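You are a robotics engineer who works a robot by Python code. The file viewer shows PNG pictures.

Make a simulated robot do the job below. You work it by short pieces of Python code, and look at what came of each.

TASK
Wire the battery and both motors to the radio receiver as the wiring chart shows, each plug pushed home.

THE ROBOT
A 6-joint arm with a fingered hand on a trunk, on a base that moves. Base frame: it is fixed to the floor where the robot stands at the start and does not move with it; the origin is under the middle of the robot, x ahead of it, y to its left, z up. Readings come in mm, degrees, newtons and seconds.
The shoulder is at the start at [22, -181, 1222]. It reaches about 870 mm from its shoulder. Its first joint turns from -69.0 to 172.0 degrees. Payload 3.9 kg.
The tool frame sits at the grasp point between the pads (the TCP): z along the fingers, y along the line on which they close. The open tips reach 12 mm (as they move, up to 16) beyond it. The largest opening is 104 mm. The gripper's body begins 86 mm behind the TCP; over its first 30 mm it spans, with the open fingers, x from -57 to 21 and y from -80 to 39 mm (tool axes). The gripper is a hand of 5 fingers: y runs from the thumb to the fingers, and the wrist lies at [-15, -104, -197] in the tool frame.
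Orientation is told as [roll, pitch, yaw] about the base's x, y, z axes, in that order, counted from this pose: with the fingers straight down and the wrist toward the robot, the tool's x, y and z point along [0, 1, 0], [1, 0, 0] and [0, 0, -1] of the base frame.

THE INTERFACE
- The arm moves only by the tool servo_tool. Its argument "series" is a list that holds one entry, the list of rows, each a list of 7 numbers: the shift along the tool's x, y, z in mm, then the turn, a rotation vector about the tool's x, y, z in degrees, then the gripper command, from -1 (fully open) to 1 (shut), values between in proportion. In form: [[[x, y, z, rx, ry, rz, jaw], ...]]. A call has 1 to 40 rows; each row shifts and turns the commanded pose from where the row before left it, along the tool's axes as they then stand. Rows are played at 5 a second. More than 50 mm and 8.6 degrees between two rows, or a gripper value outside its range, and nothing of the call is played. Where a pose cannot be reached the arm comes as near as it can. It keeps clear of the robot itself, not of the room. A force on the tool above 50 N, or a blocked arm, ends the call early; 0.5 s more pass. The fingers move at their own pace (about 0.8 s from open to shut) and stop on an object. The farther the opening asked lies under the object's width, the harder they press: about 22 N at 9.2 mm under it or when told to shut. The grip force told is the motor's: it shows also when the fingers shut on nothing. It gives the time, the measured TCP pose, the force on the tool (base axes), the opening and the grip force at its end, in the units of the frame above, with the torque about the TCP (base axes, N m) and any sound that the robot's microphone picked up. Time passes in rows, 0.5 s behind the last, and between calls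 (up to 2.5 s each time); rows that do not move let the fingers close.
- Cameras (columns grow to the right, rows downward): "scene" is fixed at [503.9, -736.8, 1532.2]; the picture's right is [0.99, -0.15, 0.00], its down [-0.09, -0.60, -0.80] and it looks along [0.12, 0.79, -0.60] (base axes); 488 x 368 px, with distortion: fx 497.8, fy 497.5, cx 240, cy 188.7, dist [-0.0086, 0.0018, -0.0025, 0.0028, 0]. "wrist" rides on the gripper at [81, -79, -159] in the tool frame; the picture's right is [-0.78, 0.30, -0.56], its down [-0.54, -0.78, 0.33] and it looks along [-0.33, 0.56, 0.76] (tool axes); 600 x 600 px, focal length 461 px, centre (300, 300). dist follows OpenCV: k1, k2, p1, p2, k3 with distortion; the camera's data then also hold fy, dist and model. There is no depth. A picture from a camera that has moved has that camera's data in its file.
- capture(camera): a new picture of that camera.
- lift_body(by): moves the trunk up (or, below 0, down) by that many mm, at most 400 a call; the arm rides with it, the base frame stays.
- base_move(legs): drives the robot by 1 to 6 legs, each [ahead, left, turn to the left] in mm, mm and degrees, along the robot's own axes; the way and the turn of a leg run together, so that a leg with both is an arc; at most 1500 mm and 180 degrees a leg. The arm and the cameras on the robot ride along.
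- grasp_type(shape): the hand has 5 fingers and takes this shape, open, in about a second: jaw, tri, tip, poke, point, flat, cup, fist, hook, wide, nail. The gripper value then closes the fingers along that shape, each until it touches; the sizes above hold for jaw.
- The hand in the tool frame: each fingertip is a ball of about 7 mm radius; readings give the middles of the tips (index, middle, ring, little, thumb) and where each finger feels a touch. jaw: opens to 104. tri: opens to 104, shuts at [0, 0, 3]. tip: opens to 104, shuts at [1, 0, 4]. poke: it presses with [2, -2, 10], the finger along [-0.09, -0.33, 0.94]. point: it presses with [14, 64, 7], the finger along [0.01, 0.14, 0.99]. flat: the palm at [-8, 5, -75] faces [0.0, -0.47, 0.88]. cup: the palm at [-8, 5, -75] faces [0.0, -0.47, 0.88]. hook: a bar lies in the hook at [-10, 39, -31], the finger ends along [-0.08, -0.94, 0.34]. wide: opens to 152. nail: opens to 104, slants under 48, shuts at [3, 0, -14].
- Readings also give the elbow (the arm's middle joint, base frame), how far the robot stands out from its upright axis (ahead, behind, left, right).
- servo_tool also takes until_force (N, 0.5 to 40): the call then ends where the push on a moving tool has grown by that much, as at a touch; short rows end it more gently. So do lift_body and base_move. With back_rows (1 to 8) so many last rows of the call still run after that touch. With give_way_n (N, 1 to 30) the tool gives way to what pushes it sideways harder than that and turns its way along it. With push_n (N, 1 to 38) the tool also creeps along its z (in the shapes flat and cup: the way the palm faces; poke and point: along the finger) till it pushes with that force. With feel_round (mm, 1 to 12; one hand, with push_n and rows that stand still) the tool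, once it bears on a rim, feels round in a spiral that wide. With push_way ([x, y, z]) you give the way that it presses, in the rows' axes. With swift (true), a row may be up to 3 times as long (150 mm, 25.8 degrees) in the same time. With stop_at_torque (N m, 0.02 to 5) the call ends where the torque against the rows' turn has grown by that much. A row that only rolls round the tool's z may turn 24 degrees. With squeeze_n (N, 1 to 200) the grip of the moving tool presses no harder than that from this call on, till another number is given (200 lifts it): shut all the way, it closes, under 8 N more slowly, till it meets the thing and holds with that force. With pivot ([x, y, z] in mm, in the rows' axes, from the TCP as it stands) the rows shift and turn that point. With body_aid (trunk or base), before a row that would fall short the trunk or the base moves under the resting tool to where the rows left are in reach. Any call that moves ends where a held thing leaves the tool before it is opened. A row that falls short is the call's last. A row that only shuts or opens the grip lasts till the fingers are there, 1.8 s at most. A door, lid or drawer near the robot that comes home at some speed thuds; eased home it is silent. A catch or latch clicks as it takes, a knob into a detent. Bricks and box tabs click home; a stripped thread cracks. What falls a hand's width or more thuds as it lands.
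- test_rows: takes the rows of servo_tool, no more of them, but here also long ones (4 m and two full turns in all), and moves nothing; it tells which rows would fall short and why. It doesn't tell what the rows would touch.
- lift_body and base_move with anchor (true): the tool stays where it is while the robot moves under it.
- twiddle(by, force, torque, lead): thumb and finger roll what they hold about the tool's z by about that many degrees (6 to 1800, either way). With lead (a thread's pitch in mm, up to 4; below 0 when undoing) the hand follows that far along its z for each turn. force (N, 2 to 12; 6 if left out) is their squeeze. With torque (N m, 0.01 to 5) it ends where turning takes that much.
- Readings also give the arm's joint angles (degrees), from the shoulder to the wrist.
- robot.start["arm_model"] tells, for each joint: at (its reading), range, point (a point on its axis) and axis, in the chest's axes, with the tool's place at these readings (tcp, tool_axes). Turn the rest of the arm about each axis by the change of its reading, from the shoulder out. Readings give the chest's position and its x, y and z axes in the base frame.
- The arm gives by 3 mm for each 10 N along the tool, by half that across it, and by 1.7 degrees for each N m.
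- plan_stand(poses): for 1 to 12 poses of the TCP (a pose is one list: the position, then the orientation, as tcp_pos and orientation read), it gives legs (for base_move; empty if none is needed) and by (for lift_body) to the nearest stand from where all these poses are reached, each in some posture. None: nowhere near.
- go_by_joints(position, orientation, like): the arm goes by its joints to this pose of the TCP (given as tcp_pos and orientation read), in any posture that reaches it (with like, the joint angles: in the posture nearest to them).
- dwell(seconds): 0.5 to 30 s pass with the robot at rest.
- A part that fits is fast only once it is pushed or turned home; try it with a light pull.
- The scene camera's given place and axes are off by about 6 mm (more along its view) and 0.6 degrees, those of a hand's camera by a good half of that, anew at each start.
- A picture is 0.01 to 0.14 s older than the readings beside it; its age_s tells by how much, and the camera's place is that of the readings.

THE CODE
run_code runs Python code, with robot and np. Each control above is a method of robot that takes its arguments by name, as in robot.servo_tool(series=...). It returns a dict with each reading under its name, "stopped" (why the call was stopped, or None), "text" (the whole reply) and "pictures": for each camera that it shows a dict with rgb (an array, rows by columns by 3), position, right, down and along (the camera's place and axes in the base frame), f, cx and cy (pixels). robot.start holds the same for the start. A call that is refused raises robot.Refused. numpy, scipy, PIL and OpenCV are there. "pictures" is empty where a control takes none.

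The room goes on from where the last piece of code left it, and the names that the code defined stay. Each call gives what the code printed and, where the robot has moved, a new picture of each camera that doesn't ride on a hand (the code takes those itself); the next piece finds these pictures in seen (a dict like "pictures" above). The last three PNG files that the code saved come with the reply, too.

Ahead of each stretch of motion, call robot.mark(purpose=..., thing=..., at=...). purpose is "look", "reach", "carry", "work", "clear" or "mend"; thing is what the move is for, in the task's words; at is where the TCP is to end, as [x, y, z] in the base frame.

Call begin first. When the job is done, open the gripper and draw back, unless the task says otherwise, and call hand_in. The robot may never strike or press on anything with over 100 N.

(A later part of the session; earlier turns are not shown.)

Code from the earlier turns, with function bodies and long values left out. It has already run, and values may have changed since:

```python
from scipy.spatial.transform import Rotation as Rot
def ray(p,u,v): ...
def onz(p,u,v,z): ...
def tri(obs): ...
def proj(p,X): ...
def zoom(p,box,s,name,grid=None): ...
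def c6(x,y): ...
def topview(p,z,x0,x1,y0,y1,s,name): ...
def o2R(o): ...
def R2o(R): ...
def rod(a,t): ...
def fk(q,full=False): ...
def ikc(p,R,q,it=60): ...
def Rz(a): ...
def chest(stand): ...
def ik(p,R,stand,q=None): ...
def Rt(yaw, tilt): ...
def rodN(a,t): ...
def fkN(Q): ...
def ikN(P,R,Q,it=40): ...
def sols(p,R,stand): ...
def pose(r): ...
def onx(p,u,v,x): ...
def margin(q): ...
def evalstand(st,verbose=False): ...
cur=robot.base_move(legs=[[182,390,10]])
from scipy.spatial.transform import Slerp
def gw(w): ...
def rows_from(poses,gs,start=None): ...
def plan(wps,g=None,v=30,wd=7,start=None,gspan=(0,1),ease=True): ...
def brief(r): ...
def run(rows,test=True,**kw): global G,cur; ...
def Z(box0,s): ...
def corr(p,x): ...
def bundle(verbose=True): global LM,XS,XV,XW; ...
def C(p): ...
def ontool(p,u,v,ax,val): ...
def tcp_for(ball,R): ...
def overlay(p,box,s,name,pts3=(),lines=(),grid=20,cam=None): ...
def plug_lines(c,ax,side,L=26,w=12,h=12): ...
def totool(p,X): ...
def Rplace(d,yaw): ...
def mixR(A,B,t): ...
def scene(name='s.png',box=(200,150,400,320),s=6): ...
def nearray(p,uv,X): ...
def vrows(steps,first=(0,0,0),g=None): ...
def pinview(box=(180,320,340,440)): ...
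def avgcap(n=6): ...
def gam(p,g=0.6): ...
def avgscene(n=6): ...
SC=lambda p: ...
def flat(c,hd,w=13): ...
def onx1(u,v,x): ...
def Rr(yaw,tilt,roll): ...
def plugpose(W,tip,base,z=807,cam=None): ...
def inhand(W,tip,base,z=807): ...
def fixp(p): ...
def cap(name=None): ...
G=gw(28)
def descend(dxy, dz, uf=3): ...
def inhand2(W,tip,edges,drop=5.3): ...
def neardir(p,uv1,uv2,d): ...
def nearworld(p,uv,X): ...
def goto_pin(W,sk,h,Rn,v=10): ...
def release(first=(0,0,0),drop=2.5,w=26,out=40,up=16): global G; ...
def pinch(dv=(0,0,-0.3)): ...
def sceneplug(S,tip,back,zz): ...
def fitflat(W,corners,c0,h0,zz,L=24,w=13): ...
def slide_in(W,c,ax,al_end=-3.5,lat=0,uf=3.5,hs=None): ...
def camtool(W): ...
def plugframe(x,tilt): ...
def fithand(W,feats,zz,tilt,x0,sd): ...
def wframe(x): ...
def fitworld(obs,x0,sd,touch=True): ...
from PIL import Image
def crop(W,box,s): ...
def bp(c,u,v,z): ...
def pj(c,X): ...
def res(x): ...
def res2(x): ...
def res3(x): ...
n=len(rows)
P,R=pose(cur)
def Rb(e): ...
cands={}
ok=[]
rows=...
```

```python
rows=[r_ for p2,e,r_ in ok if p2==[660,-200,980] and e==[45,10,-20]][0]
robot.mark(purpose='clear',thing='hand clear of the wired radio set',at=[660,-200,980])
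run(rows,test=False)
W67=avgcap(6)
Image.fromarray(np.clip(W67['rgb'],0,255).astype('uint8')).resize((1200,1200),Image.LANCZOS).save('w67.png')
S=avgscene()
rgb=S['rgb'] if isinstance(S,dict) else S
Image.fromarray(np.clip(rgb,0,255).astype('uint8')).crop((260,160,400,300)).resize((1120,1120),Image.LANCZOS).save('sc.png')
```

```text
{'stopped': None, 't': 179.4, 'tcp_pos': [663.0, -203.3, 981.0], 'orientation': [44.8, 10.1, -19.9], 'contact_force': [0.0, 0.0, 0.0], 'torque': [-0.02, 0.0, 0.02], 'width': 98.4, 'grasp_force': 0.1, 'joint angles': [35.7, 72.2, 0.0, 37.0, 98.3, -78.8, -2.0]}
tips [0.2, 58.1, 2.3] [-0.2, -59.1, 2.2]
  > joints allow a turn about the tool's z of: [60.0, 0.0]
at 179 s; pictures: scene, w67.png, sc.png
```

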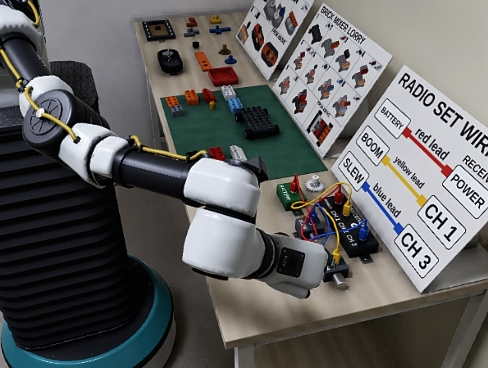

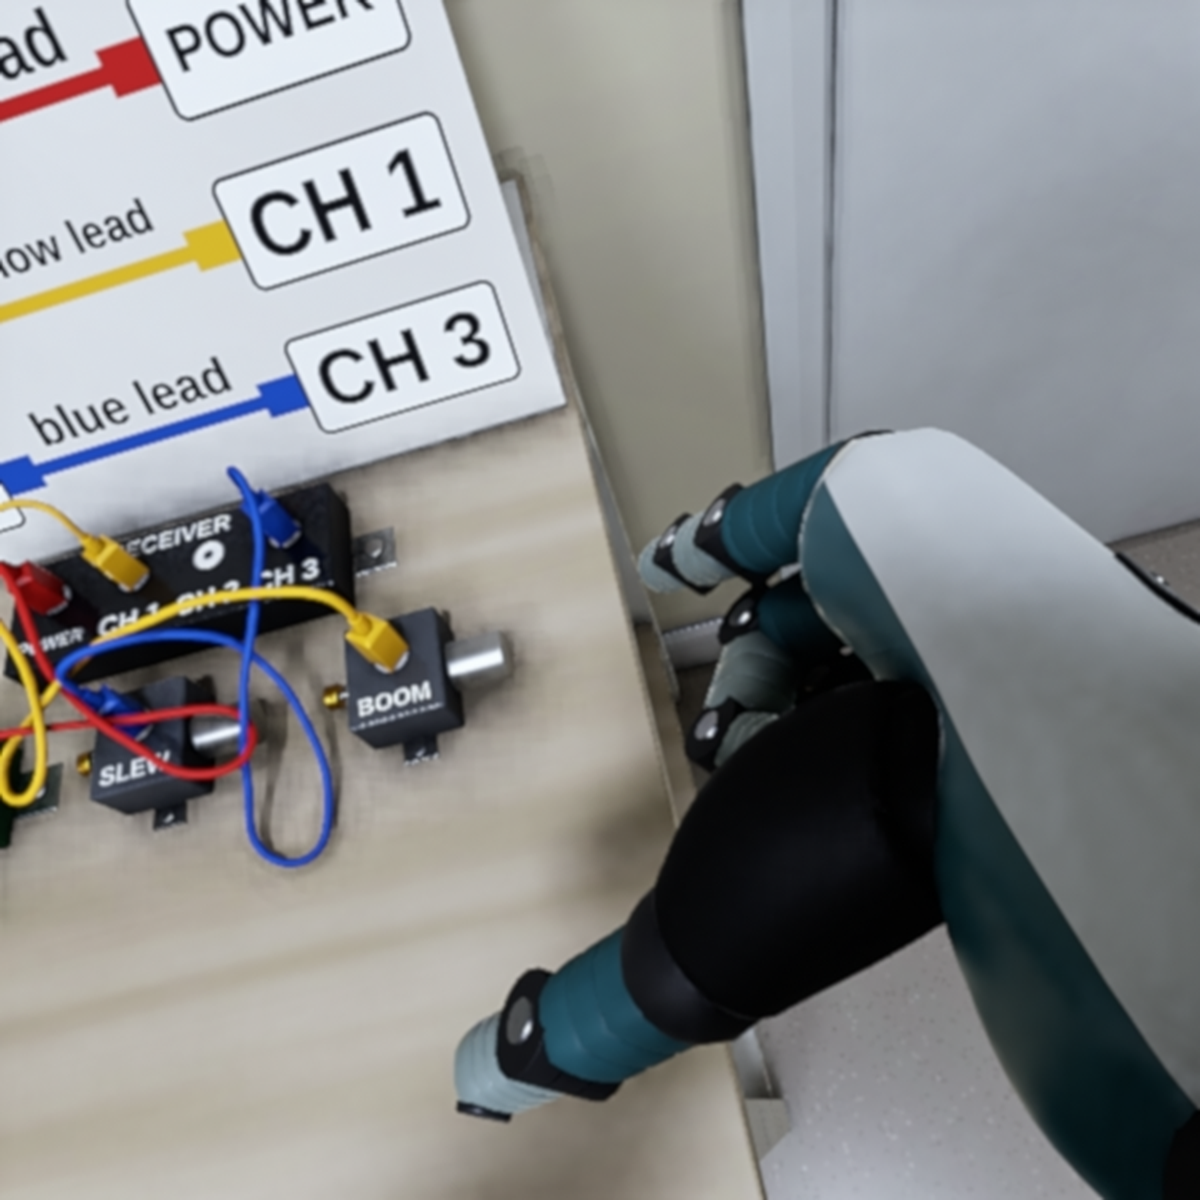

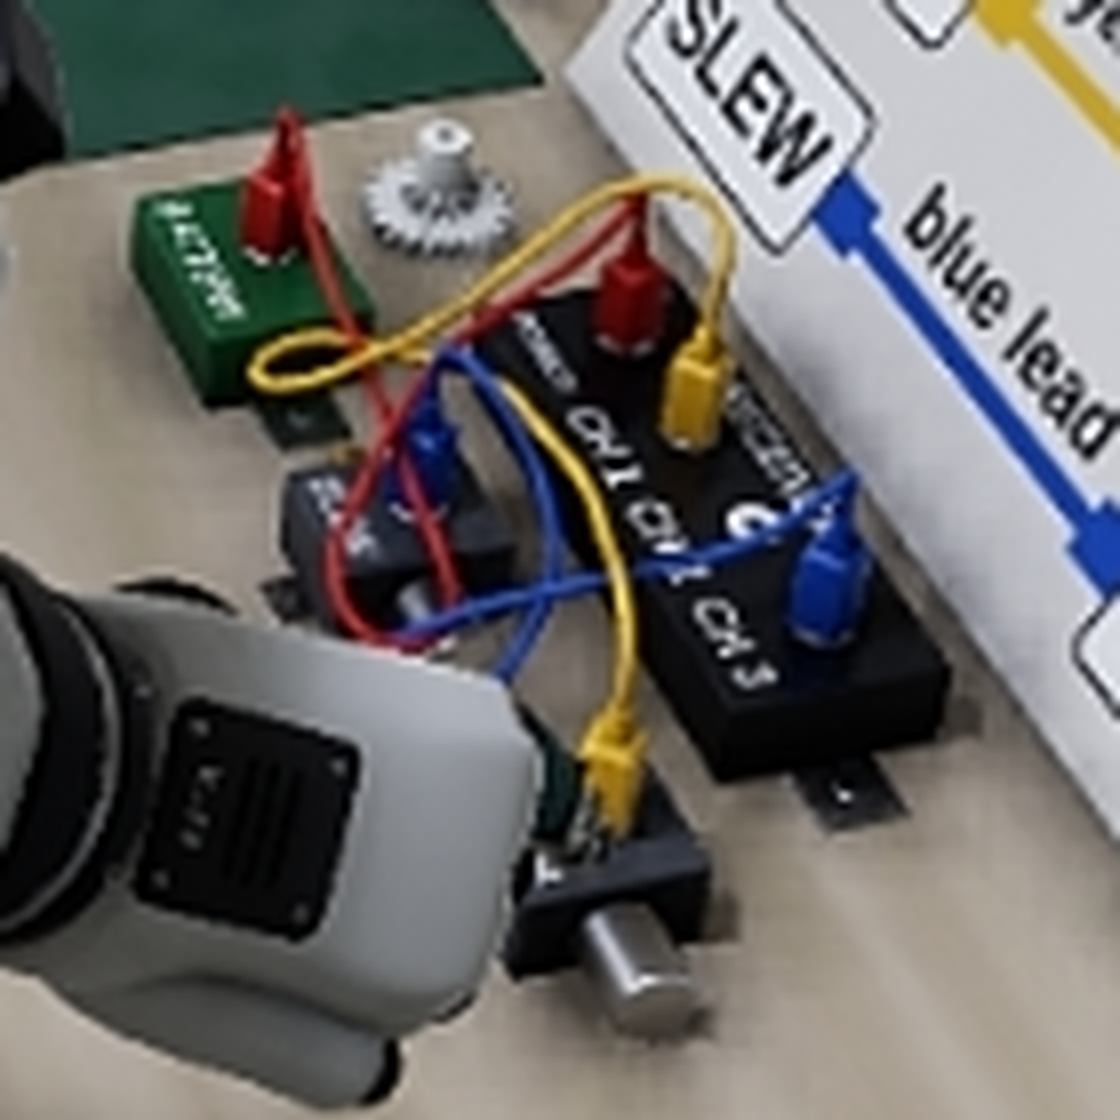

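```python
W68=avgcap(10)
def cr(W,cx,cy,h=32,s=8,g=0.7):
    a=np.clip(W['rgb'].astype(float)/255,0,1)**g*255
    x0=max(0,cx-h)
    return Image.fromarray(a.astype('uint8')).crop((x0,cy-h,x0+2*h,cy+h)).resize((2*h*s,2*h*s),Image.BICUBIC)
ims=[cr(W68,192,324),cr(W68,136,260),cr(W68,45,288),cr(W68,60,356)]
im=Image.new('RGB',(1024,1024))
for i,a in enumerate(ims): im.paste(a,((i%2)*512,(i//2)*512))
im.save('feet.png')
s0=robot.start['pictures']['scene']['rgb']
im=Image.new('RGB',(1500,1000))
im.paste(Image.fromarray(s0).crop((120,0,488,330)).resize((750,672),Image.LANCZOS),(0,0))
im.paste(Image.fromarray(np.clip(rgb,0,255).astype('uint8')).crop((120,0,488,330)).resize((750,672),Image.LANCZOS),(750,0))
im.crop((0,0,1500,672)).save('startend.png')
```

```text
at 179 s; pictures: feet.png, startend.png
```

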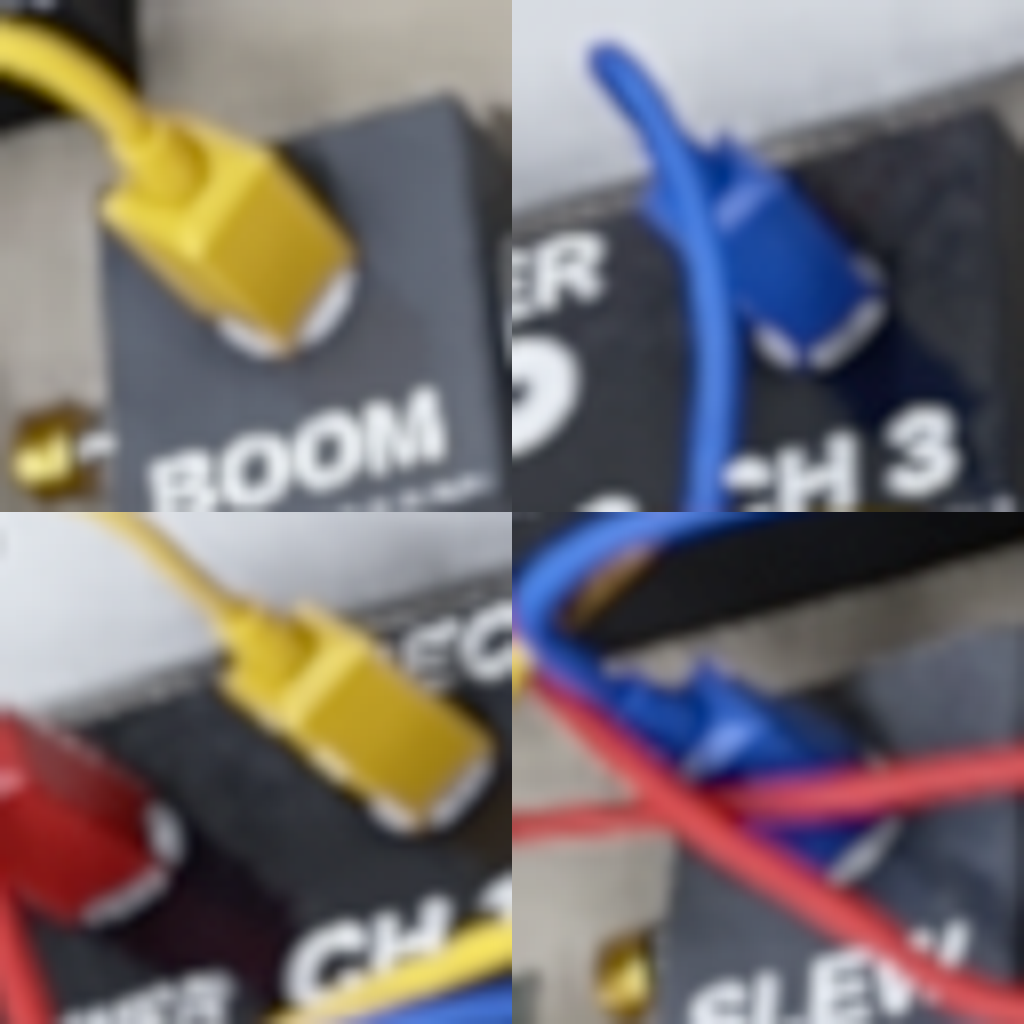

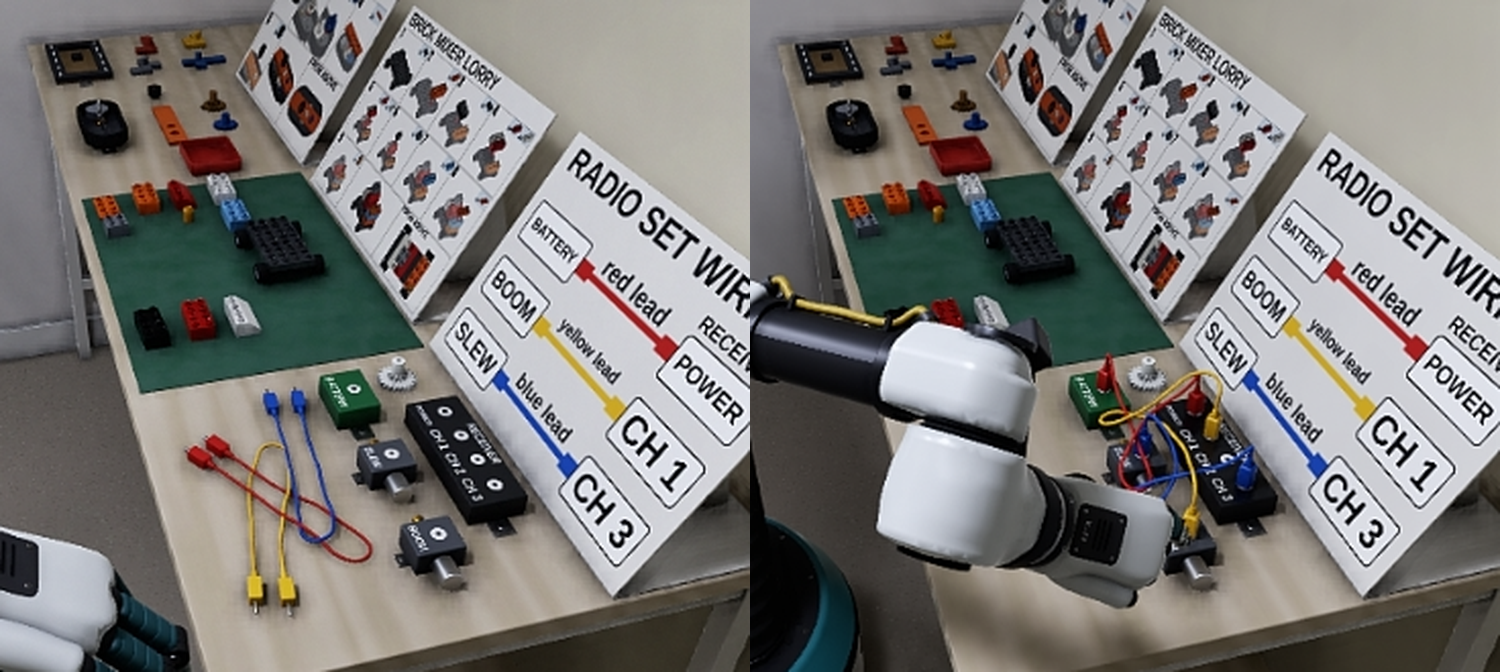

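Request:
hand_in()

```text
Handed in.
```

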